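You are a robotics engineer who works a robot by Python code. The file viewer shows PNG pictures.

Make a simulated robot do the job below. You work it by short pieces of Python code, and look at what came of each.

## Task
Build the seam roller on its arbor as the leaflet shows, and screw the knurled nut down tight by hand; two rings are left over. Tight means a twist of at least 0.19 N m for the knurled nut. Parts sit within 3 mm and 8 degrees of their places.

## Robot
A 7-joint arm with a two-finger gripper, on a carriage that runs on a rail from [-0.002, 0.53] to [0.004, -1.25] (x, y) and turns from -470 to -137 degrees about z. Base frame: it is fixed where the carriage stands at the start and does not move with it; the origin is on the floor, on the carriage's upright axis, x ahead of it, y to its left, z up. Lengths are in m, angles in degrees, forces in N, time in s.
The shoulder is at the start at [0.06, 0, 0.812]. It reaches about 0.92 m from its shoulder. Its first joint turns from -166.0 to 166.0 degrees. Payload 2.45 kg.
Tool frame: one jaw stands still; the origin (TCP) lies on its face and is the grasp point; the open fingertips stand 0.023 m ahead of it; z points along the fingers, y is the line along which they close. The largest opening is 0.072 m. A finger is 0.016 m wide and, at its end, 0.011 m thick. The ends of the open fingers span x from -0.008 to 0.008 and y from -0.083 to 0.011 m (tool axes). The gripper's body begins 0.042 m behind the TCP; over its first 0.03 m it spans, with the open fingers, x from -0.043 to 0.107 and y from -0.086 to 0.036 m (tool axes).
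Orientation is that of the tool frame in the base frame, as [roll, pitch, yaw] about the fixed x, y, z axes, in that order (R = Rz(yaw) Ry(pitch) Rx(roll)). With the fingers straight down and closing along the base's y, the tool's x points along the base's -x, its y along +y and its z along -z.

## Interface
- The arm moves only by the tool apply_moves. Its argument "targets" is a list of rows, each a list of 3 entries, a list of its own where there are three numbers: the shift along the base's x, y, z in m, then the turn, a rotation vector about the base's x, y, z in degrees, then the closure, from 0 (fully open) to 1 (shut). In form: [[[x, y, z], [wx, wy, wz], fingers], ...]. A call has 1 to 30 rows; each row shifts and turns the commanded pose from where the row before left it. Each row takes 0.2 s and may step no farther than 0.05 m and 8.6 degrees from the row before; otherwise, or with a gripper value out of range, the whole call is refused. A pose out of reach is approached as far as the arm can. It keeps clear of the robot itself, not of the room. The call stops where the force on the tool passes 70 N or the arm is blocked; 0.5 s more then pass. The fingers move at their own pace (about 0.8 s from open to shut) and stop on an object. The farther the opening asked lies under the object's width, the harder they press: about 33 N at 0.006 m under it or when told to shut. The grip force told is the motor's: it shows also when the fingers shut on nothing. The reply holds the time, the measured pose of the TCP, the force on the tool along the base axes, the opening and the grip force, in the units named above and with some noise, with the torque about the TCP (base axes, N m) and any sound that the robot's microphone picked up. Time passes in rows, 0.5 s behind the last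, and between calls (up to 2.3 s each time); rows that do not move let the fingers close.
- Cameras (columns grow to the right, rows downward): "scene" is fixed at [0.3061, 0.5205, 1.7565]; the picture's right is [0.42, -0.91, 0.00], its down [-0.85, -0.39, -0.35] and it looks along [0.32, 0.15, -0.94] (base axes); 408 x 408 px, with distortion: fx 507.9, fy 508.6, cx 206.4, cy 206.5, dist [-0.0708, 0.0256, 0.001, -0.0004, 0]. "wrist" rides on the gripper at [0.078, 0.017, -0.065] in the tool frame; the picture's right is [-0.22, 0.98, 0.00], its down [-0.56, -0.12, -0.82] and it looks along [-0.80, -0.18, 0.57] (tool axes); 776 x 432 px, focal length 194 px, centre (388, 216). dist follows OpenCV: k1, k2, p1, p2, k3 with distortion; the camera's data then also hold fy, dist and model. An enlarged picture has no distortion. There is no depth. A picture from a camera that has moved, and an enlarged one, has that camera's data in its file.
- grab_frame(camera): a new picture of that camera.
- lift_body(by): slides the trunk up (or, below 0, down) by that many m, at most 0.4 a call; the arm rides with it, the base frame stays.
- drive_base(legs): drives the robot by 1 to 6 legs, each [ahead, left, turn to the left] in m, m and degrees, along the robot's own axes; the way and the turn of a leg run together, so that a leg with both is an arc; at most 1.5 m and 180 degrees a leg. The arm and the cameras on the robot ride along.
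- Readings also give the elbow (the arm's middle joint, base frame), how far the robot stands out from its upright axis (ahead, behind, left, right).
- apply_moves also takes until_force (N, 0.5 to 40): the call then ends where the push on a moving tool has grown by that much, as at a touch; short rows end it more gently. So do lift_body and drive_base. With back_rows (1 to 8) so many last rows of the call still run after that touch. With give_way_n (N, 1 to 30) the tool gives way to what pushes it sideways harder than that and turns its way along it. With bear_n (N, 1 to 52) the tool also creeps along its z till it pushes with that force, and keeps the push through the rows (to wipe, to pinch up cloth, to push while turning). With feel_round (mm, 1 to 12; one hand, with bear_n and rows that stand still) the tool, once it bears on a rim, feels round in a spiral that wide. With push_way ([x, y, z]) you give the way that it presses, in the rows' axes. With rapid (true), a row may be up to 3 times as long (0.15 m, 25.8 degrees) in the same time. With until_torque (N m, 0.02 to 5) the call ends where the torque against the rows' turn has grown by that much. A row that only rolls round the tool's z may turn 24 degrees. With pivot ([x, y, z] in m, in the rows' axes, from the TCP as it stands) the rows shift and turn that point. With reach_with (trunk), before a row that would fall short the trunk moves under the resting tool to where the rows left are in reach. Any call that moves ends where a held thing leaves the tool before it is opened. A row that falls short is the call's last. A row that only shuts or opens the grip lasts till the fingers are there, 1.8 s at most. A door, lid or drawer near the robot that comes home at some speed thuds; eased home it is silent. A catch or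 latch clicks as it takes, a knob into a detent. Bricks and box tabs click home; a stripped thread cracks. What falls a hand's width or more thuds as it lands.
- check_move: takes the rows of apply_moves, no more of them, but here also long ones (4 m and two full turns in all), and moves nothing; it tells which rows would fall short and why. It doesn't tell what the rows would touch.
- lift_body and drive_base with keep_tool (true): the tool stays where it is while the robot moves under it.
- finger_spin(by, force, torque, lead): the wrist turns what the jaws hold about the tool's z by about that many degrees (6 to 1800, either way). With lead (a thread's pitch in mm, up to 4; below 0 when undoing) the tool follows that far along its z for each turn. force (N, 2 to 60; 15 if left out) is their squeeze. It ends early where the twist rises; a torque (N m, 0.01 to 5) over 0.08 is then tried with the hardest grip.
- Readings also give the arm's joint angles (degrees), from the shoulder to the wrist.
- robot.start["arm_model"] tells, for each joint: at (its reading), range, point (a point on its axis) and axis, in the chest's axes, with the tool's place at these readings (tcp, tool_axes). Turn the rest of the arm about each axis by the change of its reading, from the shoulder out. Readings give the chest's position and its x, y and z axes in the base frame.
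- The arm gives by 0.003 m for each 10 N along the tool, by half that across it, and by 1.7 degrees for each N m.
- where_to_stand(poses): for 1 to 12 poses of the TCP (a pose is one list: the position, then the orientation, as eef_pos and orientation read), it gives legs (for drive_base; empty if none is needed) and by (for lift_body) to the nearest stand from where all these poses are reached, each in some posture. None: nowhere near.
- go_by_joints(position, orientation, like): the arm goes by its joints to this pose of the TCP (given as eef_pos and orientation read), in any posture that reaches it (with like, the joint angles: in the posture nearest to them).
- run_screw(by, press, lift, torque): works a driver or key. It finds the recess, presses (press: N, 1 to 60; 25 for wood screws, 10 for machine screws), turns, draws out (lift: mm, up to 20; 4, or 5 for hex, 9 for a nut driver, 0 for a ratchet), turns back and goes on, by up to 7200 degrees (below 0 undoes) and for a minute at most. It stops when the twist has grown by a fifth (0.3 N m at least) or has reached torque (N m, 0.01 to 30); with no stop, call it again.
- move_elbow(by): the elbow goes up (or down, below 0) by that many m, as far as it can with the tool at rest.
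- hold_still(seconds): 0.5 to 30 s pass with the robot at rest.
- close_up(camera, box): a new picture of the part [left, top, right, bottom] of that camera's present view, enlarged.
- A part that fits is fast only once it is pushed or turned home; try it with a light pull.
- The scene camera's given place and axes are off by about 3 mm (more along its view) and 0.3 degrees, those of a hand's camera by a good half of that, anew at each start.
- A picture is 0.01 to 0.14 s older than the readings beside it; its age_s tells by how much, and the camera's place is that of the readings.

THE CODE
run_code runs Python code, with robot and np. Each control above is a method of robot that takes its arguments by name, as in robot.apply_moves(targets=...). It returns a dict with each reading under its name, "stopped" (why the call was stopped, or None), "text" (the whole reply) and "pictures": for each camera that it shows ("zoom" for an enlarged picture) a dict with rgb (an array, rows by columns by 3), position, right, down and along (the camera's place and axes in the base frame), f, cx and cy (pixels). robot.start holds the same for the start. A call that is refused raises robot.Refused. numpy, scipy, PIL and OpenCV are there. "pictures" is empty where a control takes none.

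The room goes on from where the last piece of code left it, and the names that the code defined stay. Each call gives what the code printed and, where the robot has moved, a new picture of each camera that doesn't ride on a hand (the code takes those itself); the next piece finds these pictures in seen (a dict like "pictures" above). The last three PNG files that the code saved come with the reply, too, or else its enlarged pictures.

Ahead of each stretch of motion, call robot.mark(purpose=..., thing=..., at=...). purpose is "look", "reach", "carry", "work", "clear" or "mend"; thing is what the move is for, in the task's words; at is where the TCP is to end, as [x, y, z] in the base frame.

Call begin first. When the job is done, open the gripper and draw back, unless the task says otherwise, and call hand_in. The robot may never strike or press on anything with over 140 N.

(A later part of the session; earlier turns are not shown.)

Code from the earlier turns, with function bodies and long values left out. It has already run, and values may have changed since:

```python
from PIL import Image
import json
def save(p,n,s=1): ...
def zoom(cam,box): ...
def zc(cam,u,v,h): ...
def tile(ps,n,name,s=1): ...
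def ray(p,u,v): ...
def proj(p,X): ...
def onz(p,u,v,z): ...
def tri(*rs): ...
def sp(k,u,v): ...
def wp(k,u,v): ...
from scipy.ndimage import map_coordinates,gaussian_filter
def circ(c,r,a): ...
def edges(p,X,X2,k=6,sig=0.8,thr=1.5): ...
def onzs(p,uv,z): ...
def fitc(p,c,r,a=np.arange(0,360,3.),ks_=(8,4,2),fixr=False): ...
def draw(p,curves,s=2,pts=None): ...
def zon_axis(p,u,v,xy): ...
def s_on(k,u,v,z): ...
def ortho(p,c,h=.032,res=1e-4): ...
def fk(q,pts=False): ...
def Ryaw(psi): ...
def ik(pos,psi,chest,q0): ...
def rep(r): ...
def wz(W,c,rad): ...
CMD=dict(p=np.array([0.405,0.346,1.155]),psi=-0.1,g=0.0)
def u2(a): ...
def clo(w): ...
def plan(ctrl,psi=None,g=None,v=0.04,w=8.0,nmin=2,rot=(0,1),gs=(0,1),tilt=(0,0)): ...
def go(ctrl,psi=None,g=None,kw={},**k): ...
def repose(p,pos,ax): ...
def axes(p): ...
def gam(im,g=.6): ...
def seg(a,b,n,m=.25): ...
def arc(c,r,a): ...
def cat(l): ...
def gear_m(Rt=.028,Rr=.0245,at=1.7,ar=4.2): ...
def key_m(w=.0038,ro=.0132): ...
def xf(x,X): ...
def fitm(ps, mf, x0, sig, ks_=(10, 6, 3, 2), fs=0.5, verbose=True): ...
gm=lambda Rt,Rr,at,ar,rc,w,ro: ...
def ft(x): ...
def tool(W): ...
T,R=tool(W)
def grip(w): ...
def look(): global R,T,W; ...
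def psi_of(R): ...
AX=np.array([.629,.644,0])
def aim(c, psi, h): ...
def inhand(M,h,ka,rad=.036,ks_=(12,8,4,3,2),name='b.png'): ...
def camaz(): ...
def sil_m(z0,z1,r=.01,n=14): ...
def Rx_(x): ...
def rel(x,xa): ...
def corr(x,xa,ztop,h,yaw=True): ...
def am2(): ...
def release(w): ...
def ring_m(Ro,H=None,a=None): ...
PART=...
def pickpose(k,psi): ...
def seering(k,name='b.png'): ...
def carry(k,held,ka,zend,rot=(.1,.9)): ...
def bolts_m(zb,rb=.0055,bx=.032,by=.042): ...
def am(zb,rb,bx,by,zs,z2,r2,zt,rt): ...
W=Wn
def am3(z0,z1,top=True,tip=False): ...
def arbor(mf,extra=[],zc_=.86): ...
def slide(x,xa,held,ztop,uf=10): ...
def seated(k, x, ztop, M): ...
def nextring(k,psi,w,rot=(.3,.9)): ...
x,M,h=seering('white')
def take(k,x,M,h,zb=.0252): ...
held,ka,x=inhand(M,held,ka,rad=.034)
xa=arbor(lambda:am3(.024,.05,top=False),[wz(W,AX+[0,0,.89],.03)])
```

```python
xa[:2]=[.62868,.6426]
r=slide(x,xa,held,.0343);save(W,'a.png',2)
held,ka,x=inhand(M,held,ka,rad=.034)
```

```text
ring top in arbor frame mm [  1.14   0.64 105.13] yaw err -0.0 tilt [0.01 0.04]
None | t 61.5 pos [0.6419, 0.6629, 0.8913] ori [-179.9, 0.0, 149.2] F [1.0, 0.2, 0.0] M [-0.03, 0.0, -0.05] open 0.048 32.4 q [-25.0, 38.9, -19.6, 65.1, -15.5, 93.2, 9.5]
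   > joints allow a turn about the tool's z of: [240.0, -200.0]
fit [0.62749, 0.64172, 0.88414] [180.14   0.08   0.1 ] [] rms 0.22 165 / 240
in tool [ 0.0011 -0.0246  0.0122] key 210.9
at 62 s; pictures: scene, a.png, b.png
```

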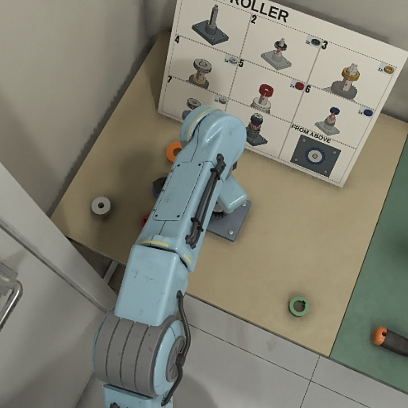

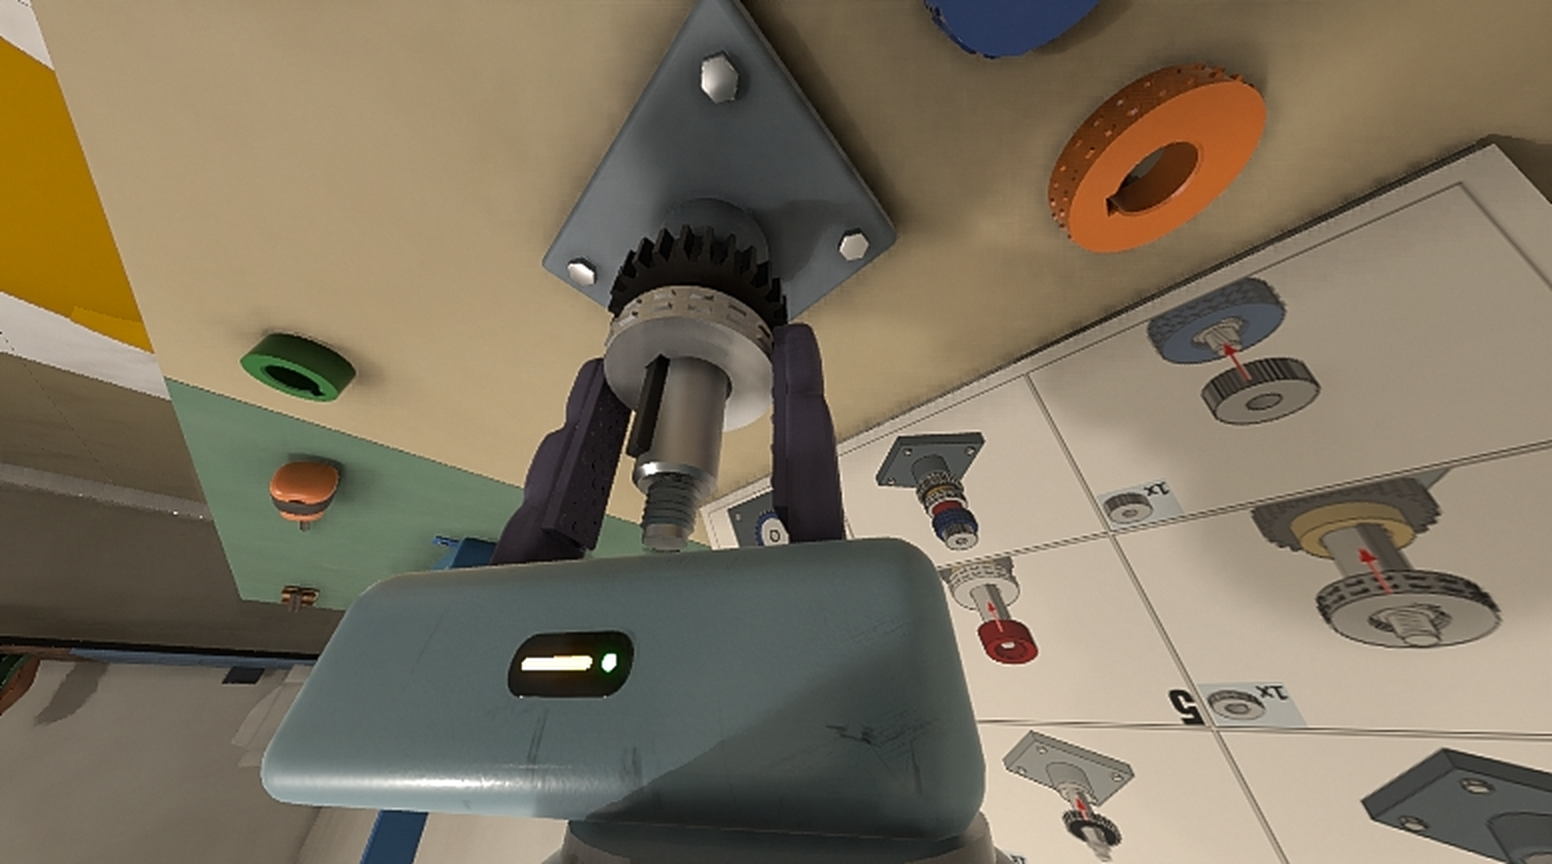

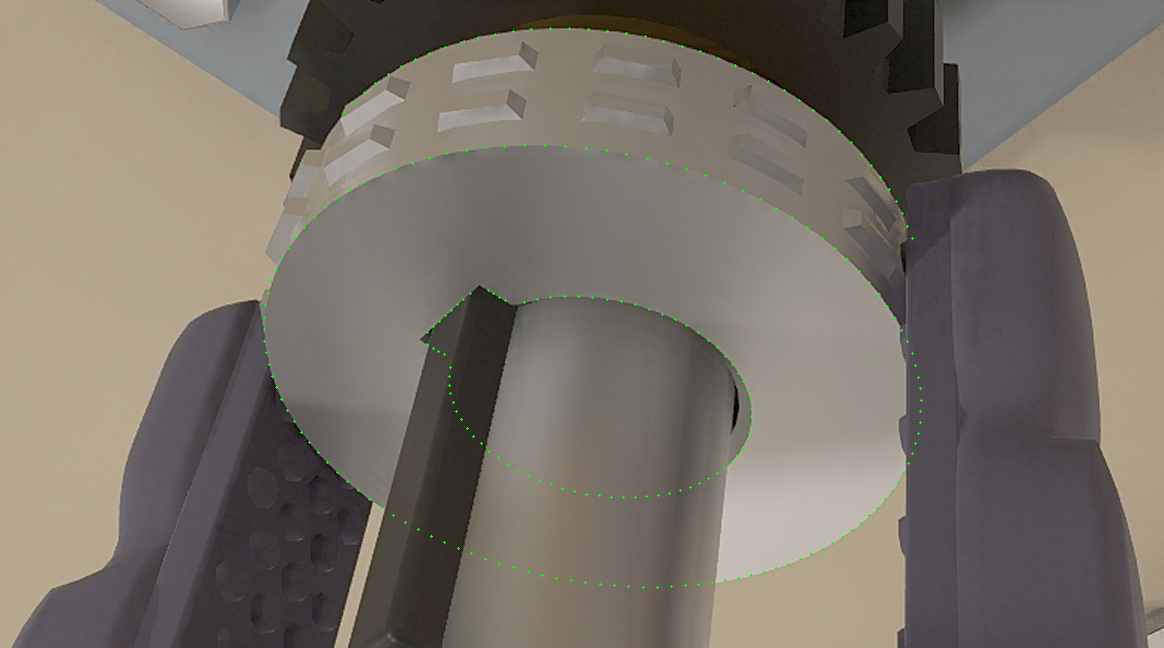

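```python
def release(w):
    d=.003*u2(CMD['psi']+90);CMD['g']=clo(w);CMD['p']=CMD['p']+d
    return rep(robot.apply_moves(targets=[[[0,0,0],[0,0,0],CMD['g']],[d.tolist(),[0,0,0],CMD['g']]]))
robot.mark(purpose='clear',thing='white ring',at=(CMD['p']+[0,0,.08]).tolist())
r=release(.056);look()
assert seated('white',x,.034,M)
def nextring(k,psi,w,rot=(.3,.9),gs=(.4,.8)):
    tg=pickpose(k,psi)
    robot.mark(purpose='reach',thing=k+' ring',at=tg.tolist())
    p=CMD['p'];ctrl=[np.r_[p[:2],max(.943,p[2]+.02)],np.r_[p[:2],.985],np.r_[tg[:2],.975],tg+[0,0,.012+PART[k]['H']]]
    r=go(ctrl,psi=psi,g=clo(w),gs=gs,v=.04,rot=rot);look()
    return seering(k)
x,M,h=nextring('red',-25,.049)
```

```text
None | t 62.6 pos [0.6424, 0.6657, 0.8916] ori [-179.8, 0.0, 149.2] F [-0.4, 0.5, 0.0] M [0.04, -0.01, 0.03] open 0.056 0.1 q [-25.1, 39.4, -19.6, 64.3, -15.7, 93.8, 9.6]
   > joints allow a turn about the tool's z of: [240.0, -200.0]
fit [0.62762, 0.64167, 0.86159] [180.46  -0.01   0.  ] [] rms 0.23 83 / 96
fit [0.62781, 0.64199, 0.88355] [180.09   0.     0.17] [] rms 0.27 180 / 240
white over gear top [ 0.19  0.32 21.95] wanted 22.0
None | t 65.2 pos [0.5608, 0.7695, 0.8517] ori [-179.9, 0.2, 154.6] F [0.1, 0.7, 0.4] M [-0.02, 0.0, -0.02] open 0.0486 0.1 q [-39.4, 34.2, -19.2, 80.9, -11.0, 79.0, 21.5]
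   > joints allow a turn about the tool's z of: [240.0, -220.0]
fit [0.54956, 0.75125, 0.81856] [97.04 -0.13  0.03] [] rms 0.2 211 / 240
in tool [ 0.0019 -0.0227  0.0381] key 122.38795845528793
at 65 s; pictures: scene, c.png, b.png
```

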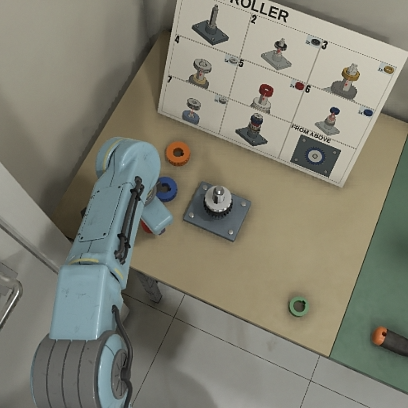

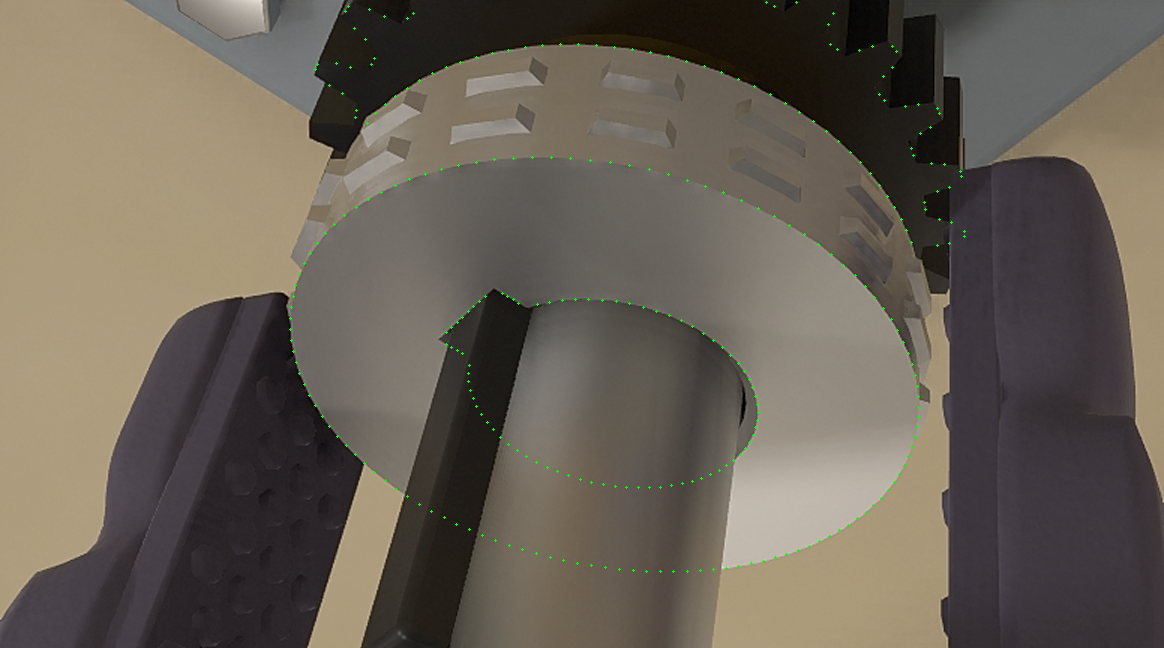

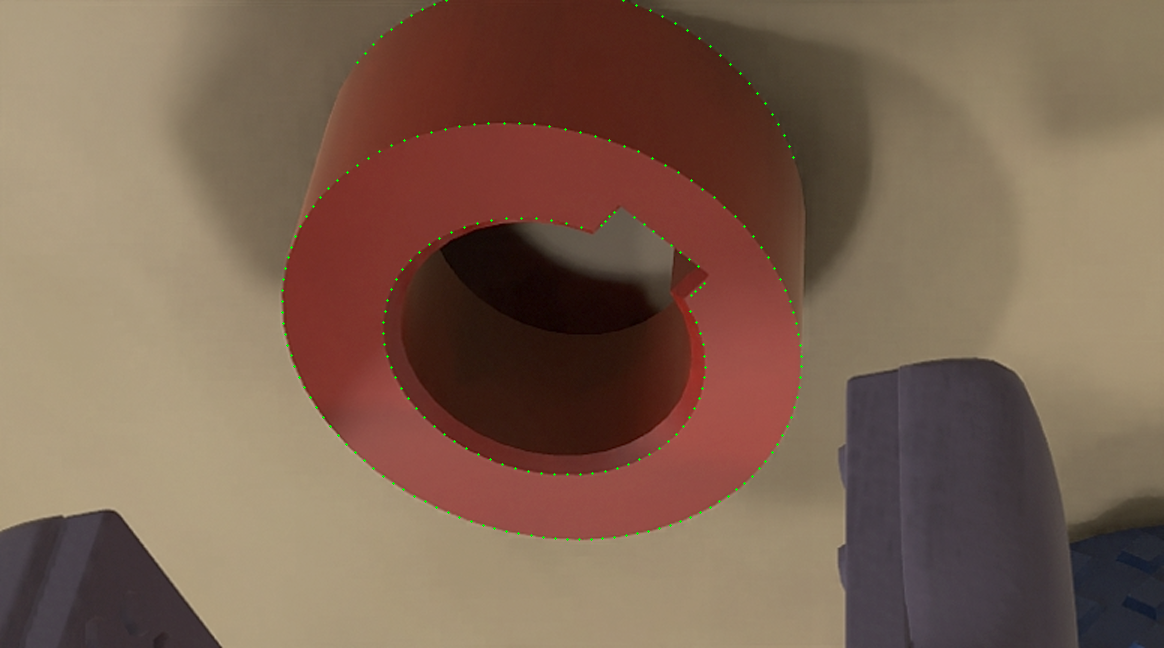

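```python
held,ka,x=take('red',x,M,h,zb=.026)
assert abs(held[0])<.0025 and abs(held[1]+.018)<.002
carry('red',held,ka,.050,rot=(.15,.95))
held,ka,x=inhand(M,held,ka,rad=.03)
xa=arbor(lambda:am3(.036,.06,top=True),[wz(W,AX+[0,0,.91],.025)]);rel(x,xa)
print(seated('white',xa,.034,ring_m(.024)))
```

```text
None | t 67.4 pos [0.5551, 0.7682, 0.8242] ori [-179.9, 0.2, 154.6] F [0.7, 0.7, 1.4] M [0.0, -0.01, 0.0] open 0.0486 0.0 q [-39.5, 34.8, -18.8, 84.9, -8.5, 73.2, 23.0]
   > joints allow a turn about the tool's z of: [240.0, -220.0]
None | t 68.2 pos [0.555, 0.7683, 0.8241] ori [-179.9, 0.1, 154.6] F [0.8, -0.1, -0.1] M [0.0, -0.04, -0.01] open 0.0343 32.8 q [-39.5, 34.9, -18.8, 85.0, -8.5, 73.1, 23.1]
   > mean force: [0.22, 0.05, -0.18]
   > joints allow a turn about the tool's z of: [240.0, -220.0]
fit [0.55019, 0.75225, 0.81857] [103.9   -0.06   0.1 ] [] rms 0.27 187 / 240
in tool [-0.0017 -0.0176  0.0089] key 129.23
16 rows, clearance 0.009999999999999981
None | t 71.9 pos [0.6134, 0.6518, 0.963] ori [-180.0, 0.1, -129.2] F [0.4, -0.8, -1.4] M [0.0, -0.01, -0.01] open 0.0343 32.7 q [-16.0, 31.9, -2.8, 63.4, -30.2, 102.1, -69.3]
   > joints allow a turn about the tool's z of: [320.0, -110.0]
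fit [0.62747, 0.64253, 0.95803] [173.93   0.02   0.23] [] rms 0.25 187 / 240
in tool [-0.0018 -0.0176  0.009 ] key 123.05
fit [0.62743, 0.64296, 0.85027] [0.2  0.02 0.04] [] rms 0.33 297 / 158
ring top in arbor frame mm [ -0.03  -0.39 107.76] yaw err -6.28 tilt [0.   0.19]
fit [0.62763, 0.643, 0.8614] [180.38   0.     0.  ] [] rms 0.28 82 / 98
fit [0.62786, 0.64333, 0.88325] [180.08   0.19  -0.11] [] rms 0.24 153 / 199
white over gear top [ 0.23  0.33 21.86] wanted 22.0
True
at 72 s; pictures: scene, b.png, a.png, c.png
```

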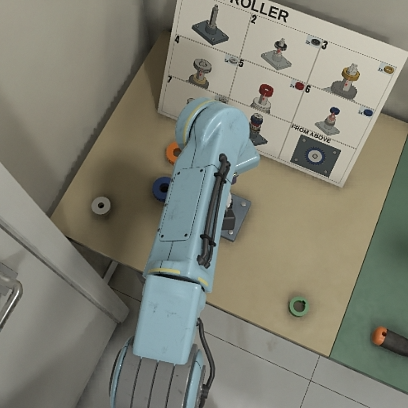

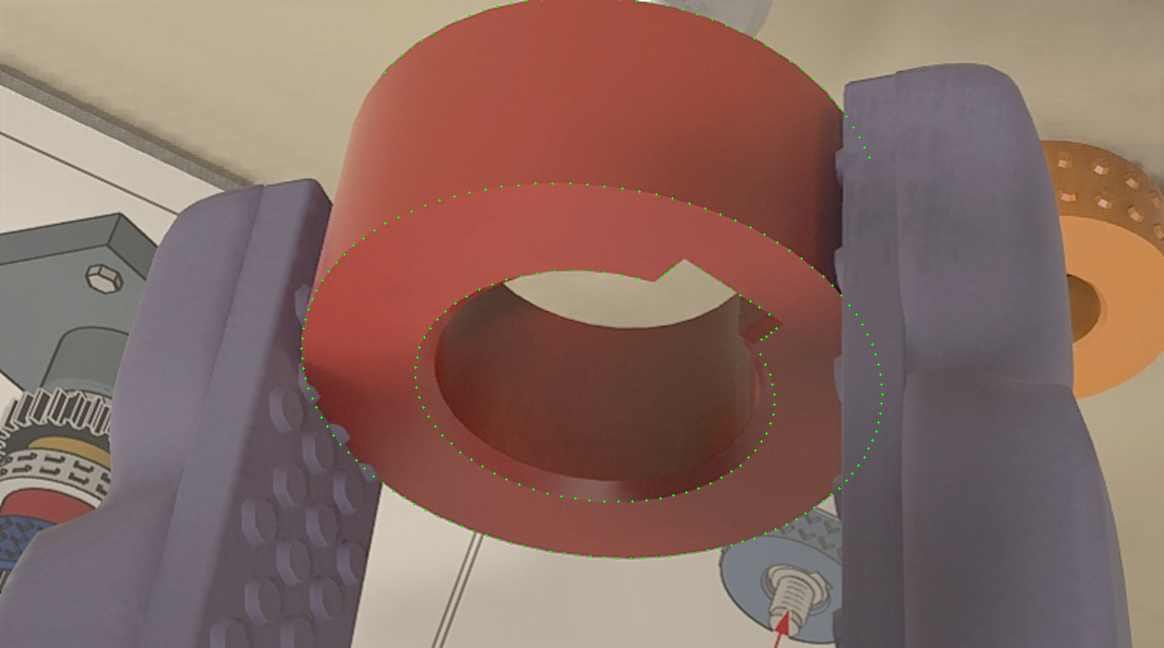

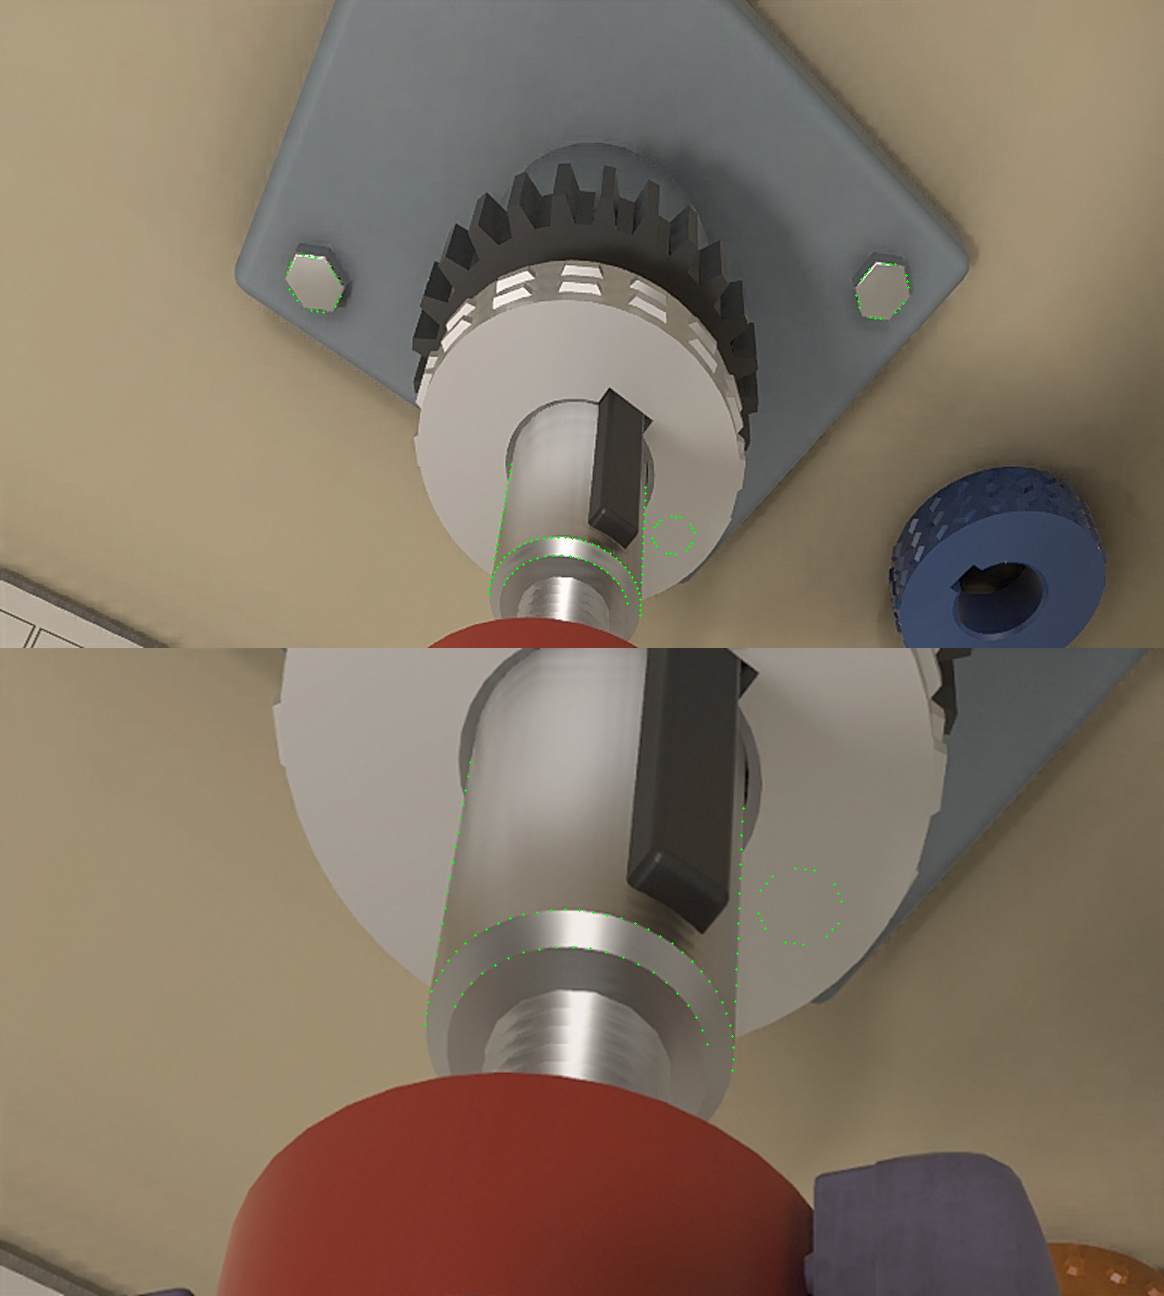

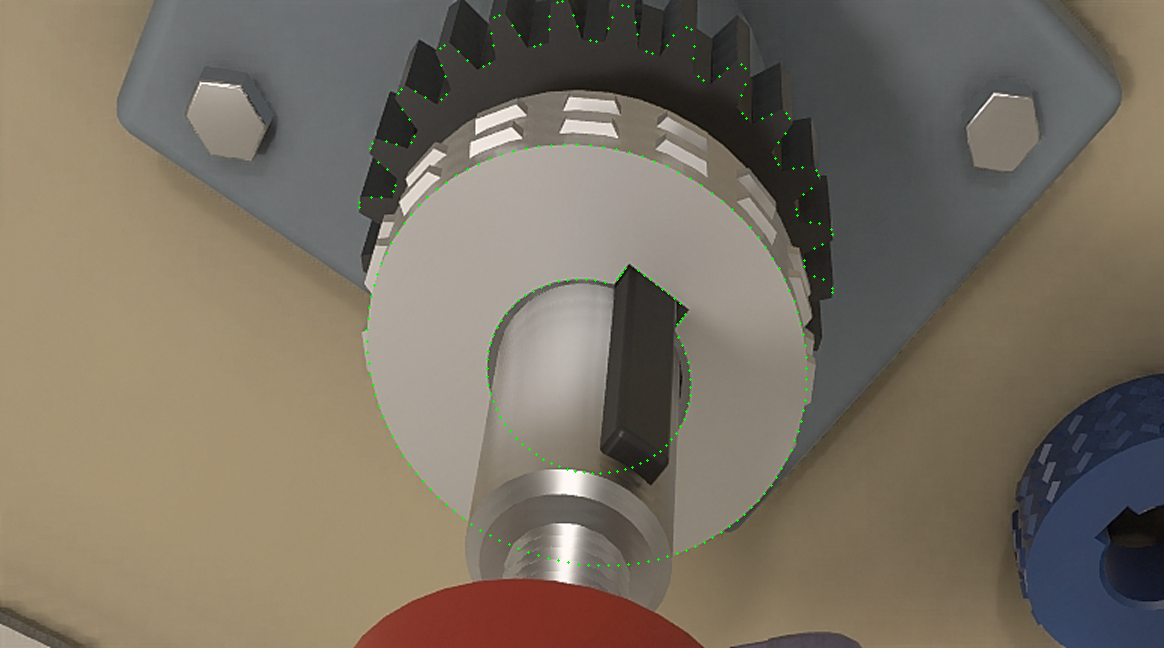

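```python
def slide(x,xa,held,ztop,uf=10,m=3):
    tg,psi=corr(x,xa,ztop,held);d=tg-CMD['p'];dp=psi-CMD['psi'];n=int(np.ceil(abs(d[2])/.005))
    rows=[[[d[0]/m*(i<m),d[1]/m*(i<m),d[2]/n],[0,0,dp/m*(i<m)],CMD['g']] for i in range(n)]
    r=rep(robot.apply_moves(targets=json.loads(json.dumps(rows,default=float)),until_force=uf));CMD.update(p=tg,psi=psi)
    if r['stopped']: CMD['p']=np.r_[tg[:2],r['eef_pos'][2]];print('STOPPED, aim was',tg)
    look();return r
r=slide(x,xa,held,.0496);save(W,'a.png',2)
held,ka,x=inhand(M,held,ka,rad=.03)
```

```text
ring top in arbor frame mm [ -0.03  -0.39 107.76] yaw err -6.28 tilt [0.   0.19]
None | t 74.7 pos [0.6134, 0.6511, 0.905] ori [179.8, 0.0, -122.9] F [0.1, 0.6, -0.3] M [0.01, 0.01, 0.02] open 0.0343 32.7 q [-14.8, 32.4, -0.7, 72.6, -25.9, 89.4, -69.6]
   > joints allow a turn about the tool's z of: [330.0, -110.0]
fit [0.62729, 0.64299, 0.89971] [180.18  -0.23   0.53] [] rms 0.32 141 / 240
in tool [-0.0018 -0.0176  0.0089] key 122.88
at 75 s; pictures: scene, a.png, b.png
```

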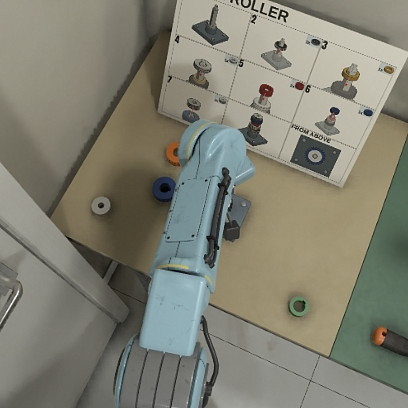

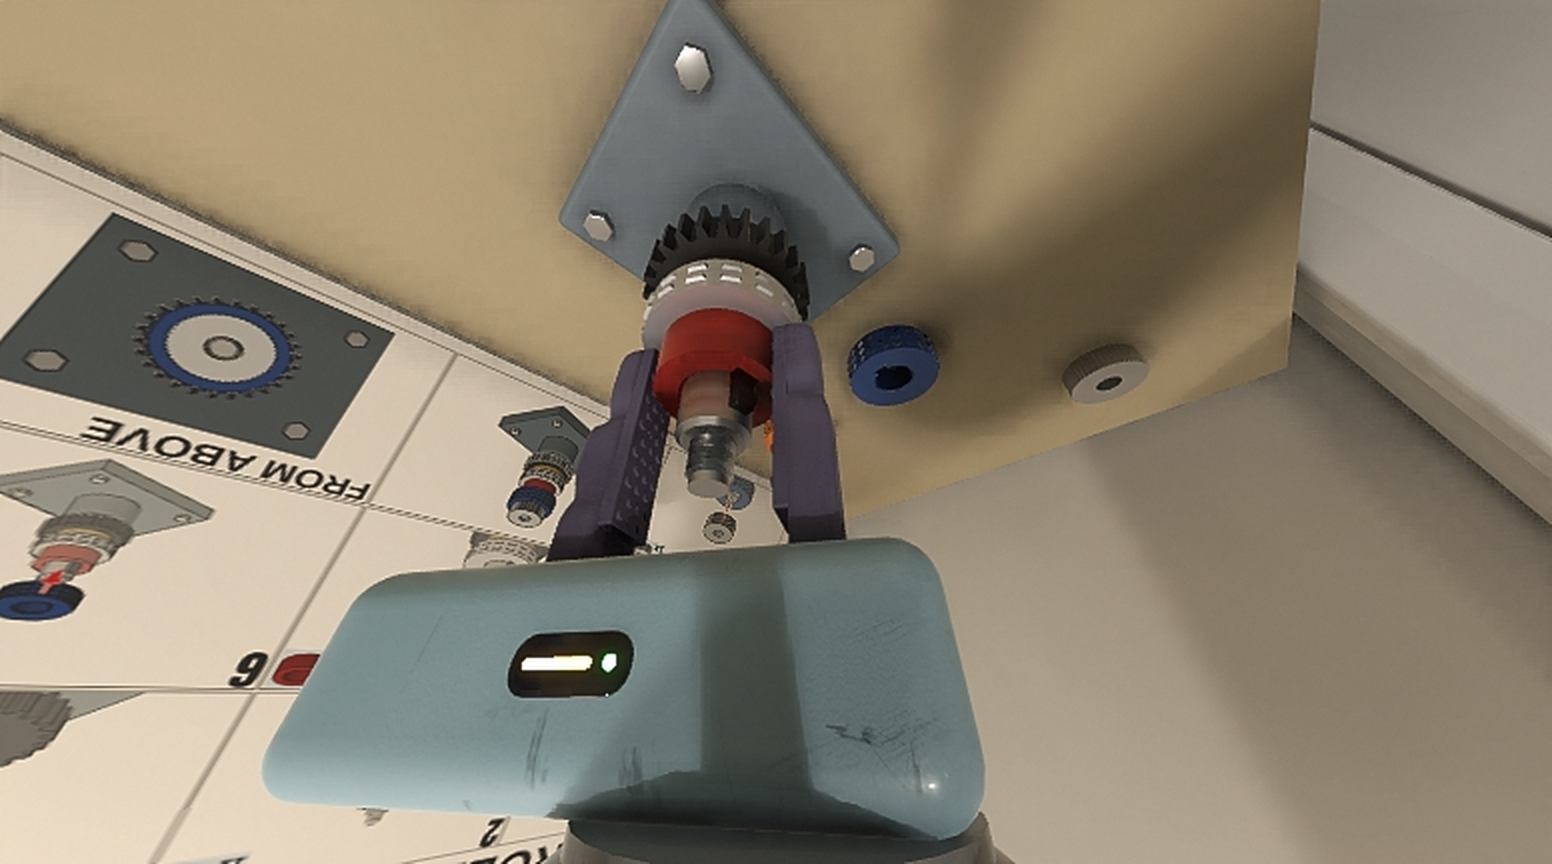

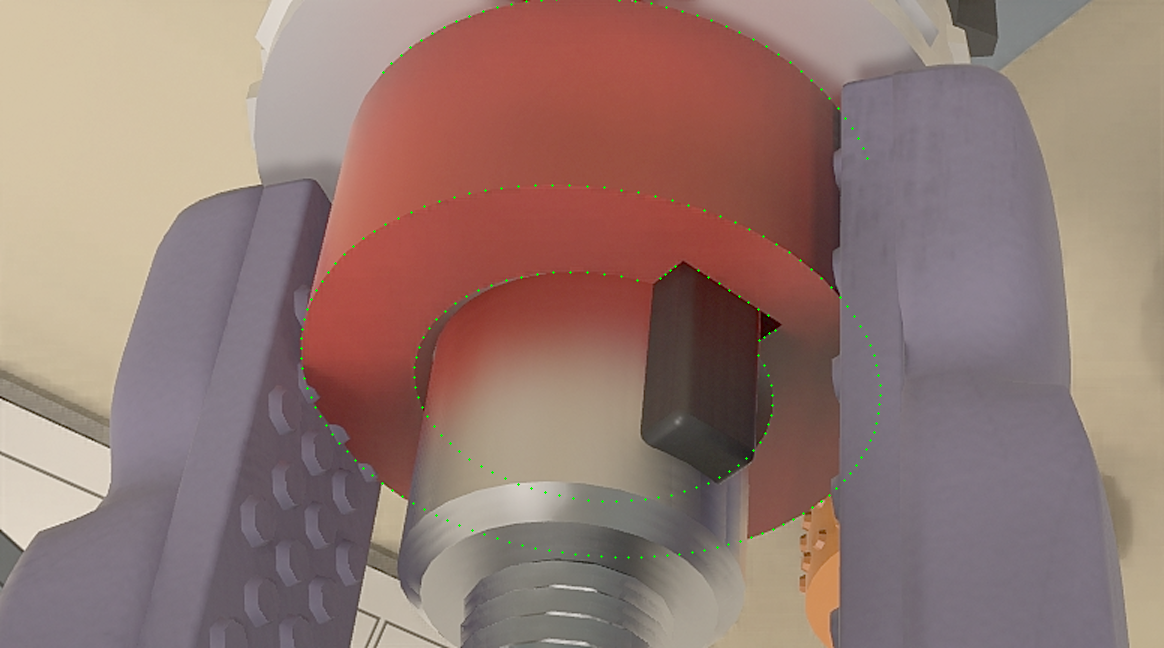

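```python
robot.mark(purpose='clear',thing='red ring',at=(CMD['p']+[0,0,.07]).tolist())
r=release(.044);look()
print(seated('red',x,.050,M))
th=wz(W,np.r_[x[:2],.922],.014);bl=wz(W,[.625,.758,.812],.03);nu=wz(W,[.540,.857,.81],.025)
lf=zc('scene',333,116,12)
tile([gam(th['rgb']),gam(bl['rgb'][::-1,::-1],.45),gam(nu['rgb']),gam(lf['rgb'],.5)],2,'a.png')
print(onz(W,1288/2,367/2,.802),onz(W,900/2,503/2,.802),onz(W,1320/2,1/2,.802))
a,D=camaz();zz=np.arange(.917,.929,.00005);uv=proj(th,np.r_[x[:2],0]+.006*u2(a)+np.outer(zz,[0,0,1]))
pr=map_coordinates(th['rgb'].mean(2),[uv[:,1]-.5,uv[:,0]-.5],order=1)
from scipy.signal import find_peaks
print(np.diff(zz[find_peaks(pr,prominence=25)[0]]))
```

```text
None | t 75.7 pos [0.6104, 0.6526, 0.9063] ori [179.8, 0.0, -122.9] F [-0.4, -0.3, -0.2] M [0.01, 0.03, -0.02] open 0.044 0.0 q [-15.0, 32.0, -0.7, 73.2, -25.8, 89.2, -69.3]
   > joints allow a turn about the tool's z of: [330.0, -110.0]
fit [0.62766, 0.64373, 0.86327] [179.33  -0.     0.  ] [] rms 0.44 19 / 97
fit [0.62759, 0.642, 0.90152] [177.53   3.88  -1.49] [] rms 0.58 60 / 240
red over gear top [-0.07 -1.73 38.25] wanted 38.0
True
[0.454  0.9447 0.802 ] [0.7281 0.9498 0.802 ] [0.4552 0.7257 0.802 ]
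[]
at 76 s; pictures: scene, c.png, a.png
```

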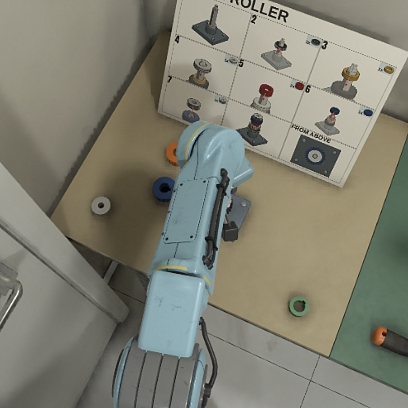

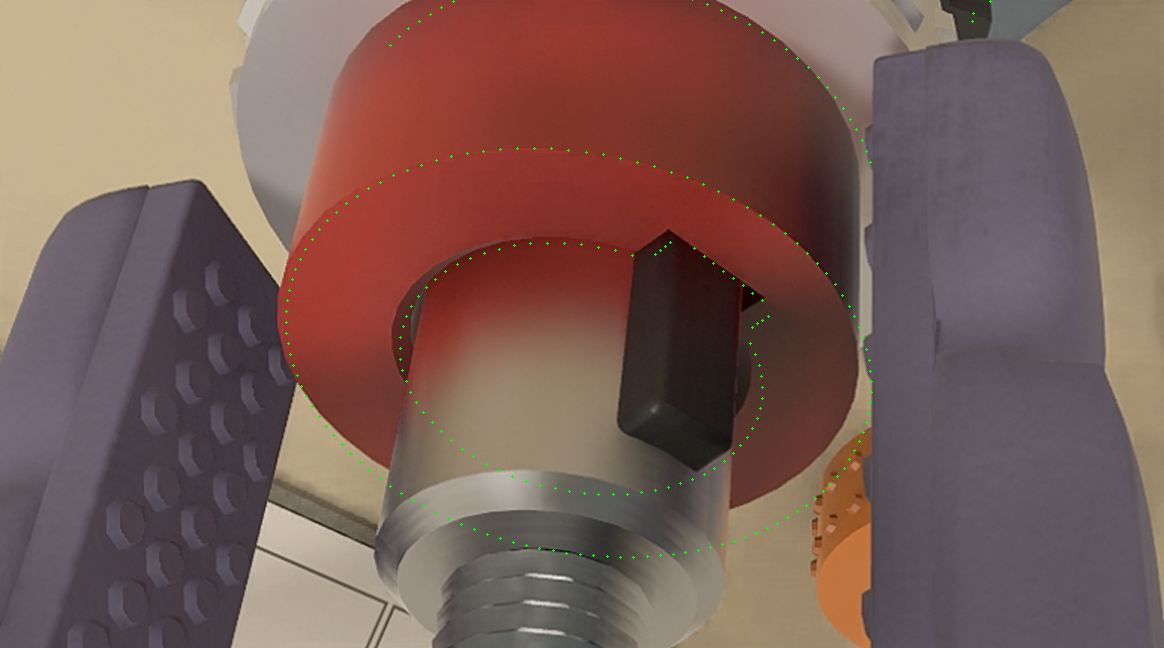

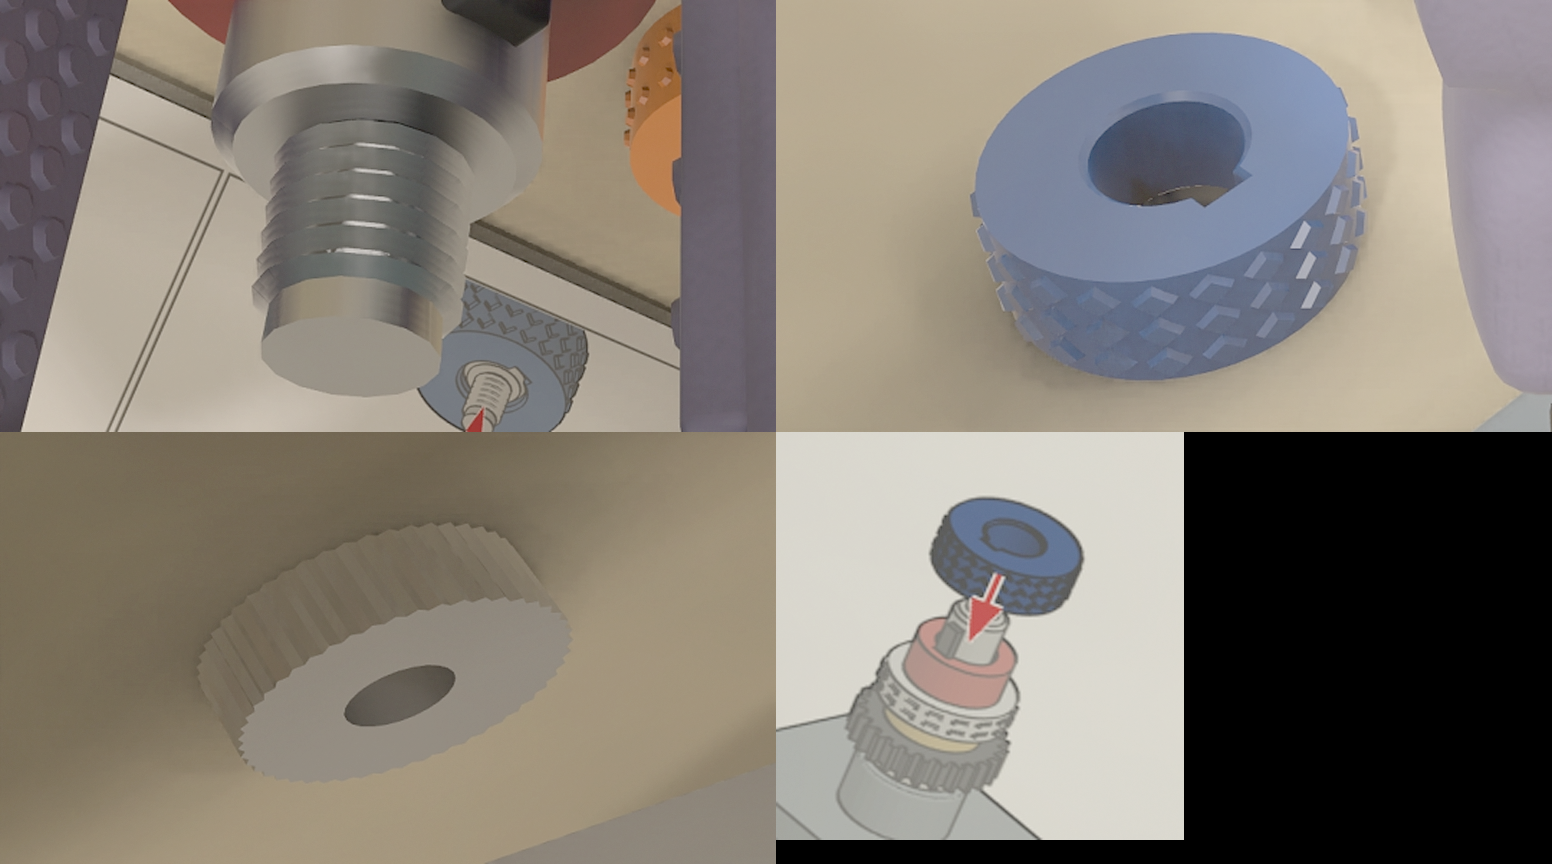

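```python
def score(p,M,x):
    uv,i=edges(p,xf(x,M[0]),xf(x,M[1]),3)
    return 0 if len(i)==0 else int((np.linalg.norm(uv-proj(p,xf(x,M[0][i])),axis=1)<.8).sum())
def multi(p,M,x0,sig,offs,ks_=(12,8,4,3,2)):
    c=[]
    for o in offs:
        y=fitm(p,lambda:M,np.array(x0,float)+np.r_[o,[0]*(6-len(o))],sig,ks_=ks_,verbose=False);c.append((score(p,M,y),y))
    s,y=max(c,key=lambda t:t[0]);print('best',s,'/',len(M[0]),y[:3].round(5).tolist(),y[3:].round(2));return y
OF=[(0,0,0),(0,0,.002),(0,0,-.002),(.0015,0,0),(-.0015,0,0),(0,.0015,0),(0,-.0015,0)]
def seated(k,x,ztop,M,Ro=None):
    c=np.r_[x[:2],.8495]
    p=wz(W,c+[0,0,.012],.036)
    a,D=camaz();X,X2=gear_m(.028,.0245,1.87,4.2);sel=np.cos(np.arctan2(X[:,1],X[:,0])+np.pi-np.radians(a))>0.1
    y=multi(p,(X[sel],X2[sel]),np.r_[c+[0,0,.012],180.4,0,0],[.002,.002,.002,1,.05,.05],OF)
    p2=wz(W,c+[0,0,ztop-.008],(Ro or PART[k]['Ro'])+.02)
    z=multi(p2,M,np.r_[y[:3]+[0,0,ztop-.012],180,0,0],[.002,.002,.003,3,1,1],OF[:3])
    print(k,'over gear top',((z[:3]-y[:3])*1000).round(2),'wanted',round((ztop-.012)*1000,1))
    Image.fromarray(gam(draw(p2,[xf(z,M[0]),xf(y,X[sel])],1.5),.8)).save('c.png')
    return abs(z[2]-y[2]-ztop+.012)<.001
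print(seated('red',x,.050,M))
e=np.r_[x[:2],0]+.006*u2(camaz()[0])
print([round(zon_axis(th,u,v,e[:2])[2],5) for u,v in((378,146),(374,171),(370,197),(366,224),(362,251))])
```

```text
best 81 / 97 [0.62834, 0.64191, 0.86195] [180.43  -0.    -0.  ]
best 175 / 240 [0.62863, 0.64182, 0.89974] [177.12  -0.02  -0.13]
red over gear top [ 0.28 -0.09 37.79] wanted 38.0
True
[np.float64(0.92011), np.float64(0.9218), np.float64(0.92352), np.float64(0.92527), np.float64(0.92697)]
at 76 s; pictures: c.png
```

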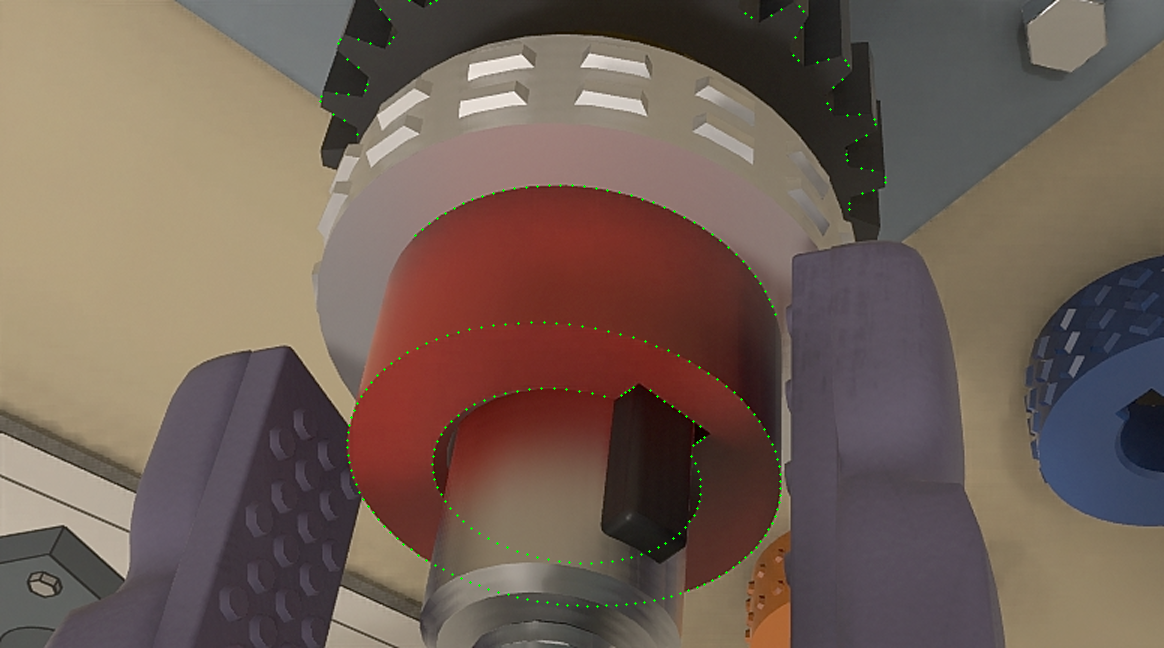

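```python
def seering(k,name='b.png'):
    P=PART[k];c=np.r_[P['c'],.8028+P['H']]+[-.0003,-.0007,0];p=wz(W,c-[0,0,.004],P['Ro']+.012)
    d=np.array(W['position'])-c;M=ring_m(P['Ro'],P['H'],np.degrees(np.arctan2(d[1],d[0]))-P['a'])
    x=multi(p,M,np.r_[c,P['a'],0,0],[.003,.003,.003,1,.3,.3],OF,ks_=(20,12,6,4,3,2));h=R.T@(x[:3]-T);print('in tool',h,'key',(x[3]-psi_of(R))%360)
    Image.fromarray(gam(draw(p,[xf(x,M[0])],1.5),.6)).save(name);return x,M,h
x,M,h=nextring('blue',35,.062,rot=(.25,.7),gs=(.1,.6))
```

```text
None | t 78.3 pos [0.6129, 0.7806, 0.8555] ori [-179.7, 0.0, -145.2] F [-0.4, -0.7, -0.7] M [-0.01, 0.02, 0.02] open 0.0601 0.1 q [-29.2, 41.0, -5.6, 65.9, -21.9, 87.1, -36.5]
   > joints allow a turn about the tool's z of: [290.0, -150.0]
best 198 / 240 [0.62624, 0.75671, 0.82195] [-85.37   0.02  -0.09]
in tool [ 0.0016 -0.0268  0.0383] key 239.70621901784025
at 78 s; pictures: scene, b.png
```

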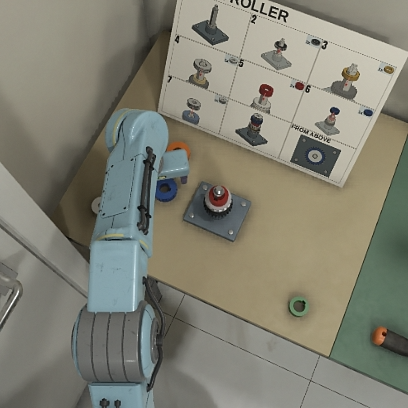

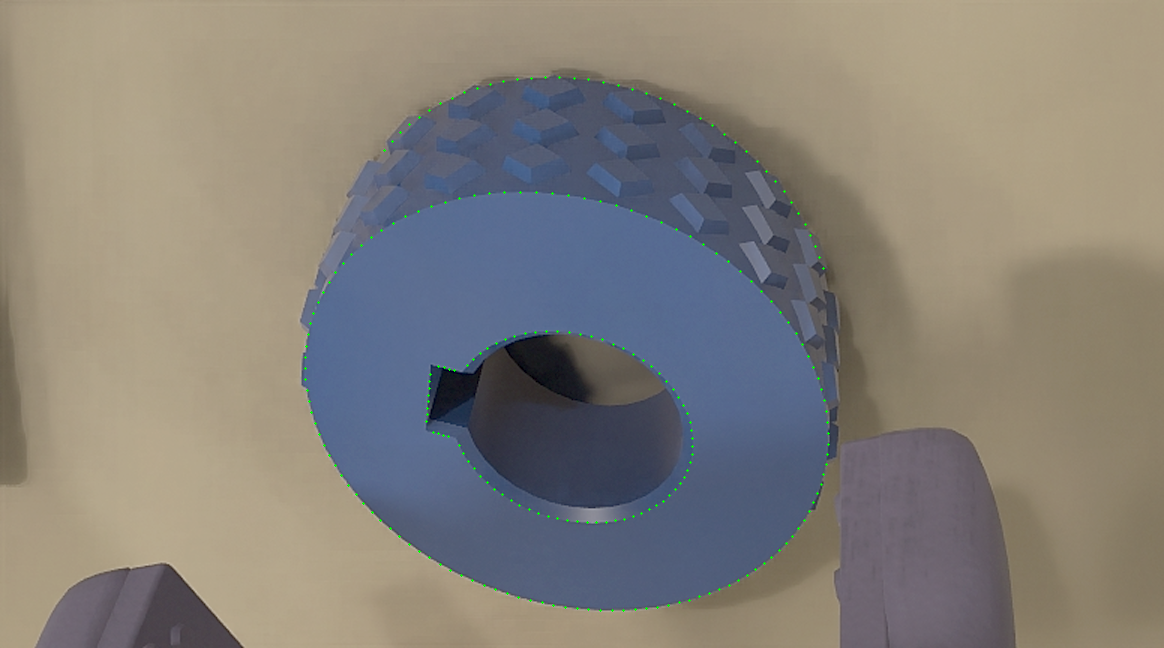

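```python
def inhand(M,h,ka,rad=.036,ks_=(12,8,4,3,2),name='b.png'):
    c=T+R@np.array(h);p=wz(W,c-[0,0,.004],rad+.002)
    x=multi(p,M,np.r_[c,psi_of(R)+ka,0,0],[.003,.003,.003,3,1,1],OF,ks_=ks_)
    x=multi(p,M,np.r_[x[:3],psi_of(R)+ka,x[4:6]],[.003,.003,.003,3,2,2],[(0,0,0,0),(0,0,0,3),(0,0,0,-3)],ks_=(5,3,2))
    h=R.T@(x[:3]-T);ka=(x[3]-psi_of(R))%360;print('in tool',h,'key',round(ka,2))
    if name: Image.fromarray(gam(draw(p,[xf(x,M[0])],1.5))).save(name)
    return h,ka,x
h[0]*=.4
held,ka,x=take('blue',x,M,h,zb=.026)
assert abs(held[0])<.0025 and abs(held[1]+.0245)<.002 and abs(ka-239.7)<4
carry('blue',held,ka,.068,rot=(.12,.95))
held,ka,x=inhand(M,held,ka,rad=.034)
xa=arbor(lambda:am3(.052,.06,top=False),[wz(W,AX+[0,0,.905],.025)]);rel(x,xa)
print(seated('red',xa,.050,ring_m(.018)))
```

```text
None | t 80.5 pos [0.6093, 0.7802, 0.8255] ori [-179.7, 0.1, -145.2] F [-0.5, 0.1, 0.7] M [0.0, 0.01, -0.02] open 0.0601 0.0 q [-29.0, 41.8, -5.2, 69.8, -19.8, 81.1, -34.2]
   > joints allow a turn about the tool's z of: [290.0, -160.0]
None | t 81.8 pos [0.6094, 0.7801, 0.8254] ori [-179.7, 0.1, -145.2] F [-0.5, -0.7, 0.1] M [0.0, 0.01, 0.01] open 0.0483 32.6 q [-29.1, 41.8, -5.2, 69.8, -19.8, 81.1, -34.2]
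   > mean force: [0.19, -0.07, 0.2]
   > joints allow a turn about the tool's z of: [290.0, -160.0]
best 200 / 240 [0.62342, 0.75925, 0.82091] [-84.89  -0.05  -0.02]
best 200 / 240 [0.62342, 0.75925, 0.82091] [-84.89  -0.05  -0.03]
in tool [ 0.0002 -0.0245  0.0076] key 240.18
20 rows, clearance 0.009999999999999981
None | t 86.0 pos [0.6499, 0.655, 0.9639] ori [179.9, 0.0, 119.9] F [-0.9, -0.4, -1.7] M [0.0, -0.01, -0.01] open 0.0483 33.2 q [-25.4, 40.8, -27.6, 50.2, -19.1, 112.6, 27.6]
   > joints allow a turn about the tool's z of: [200.0, -220.0]
best 198 / 240 [0.63017, 0.64309, 0.96152] [180.23   0.17  -0.21]
best 198 / 240 [0.63017, 0.64309, 0.96152] [180.24   0.17  -0.21]
in tool [ 0.0002 -0.0245  0.0077] key 240.24
fit [0.62905, 0.64229, 0.84815] [0.27 0.01 0.03] [] rms 0.44 134 / 100
ring top in arbor frame mm [  1.06   0.81 113.38] yaw err -0.04 tilt [ 0.16 -0.24]
best 74 / 97 [0.62871, 0.64232, 0.86173] [180.41  -0.    -0.  ]
best 122 / 199 [0.62898, 0.64198, 0.89924] [177.41   0.1    0.13]
red over gear top [ 0.27 -0.34 37.51] wanted 38.0
True
at 86 s; pictures: scene, b.png, a.png, c.png
```

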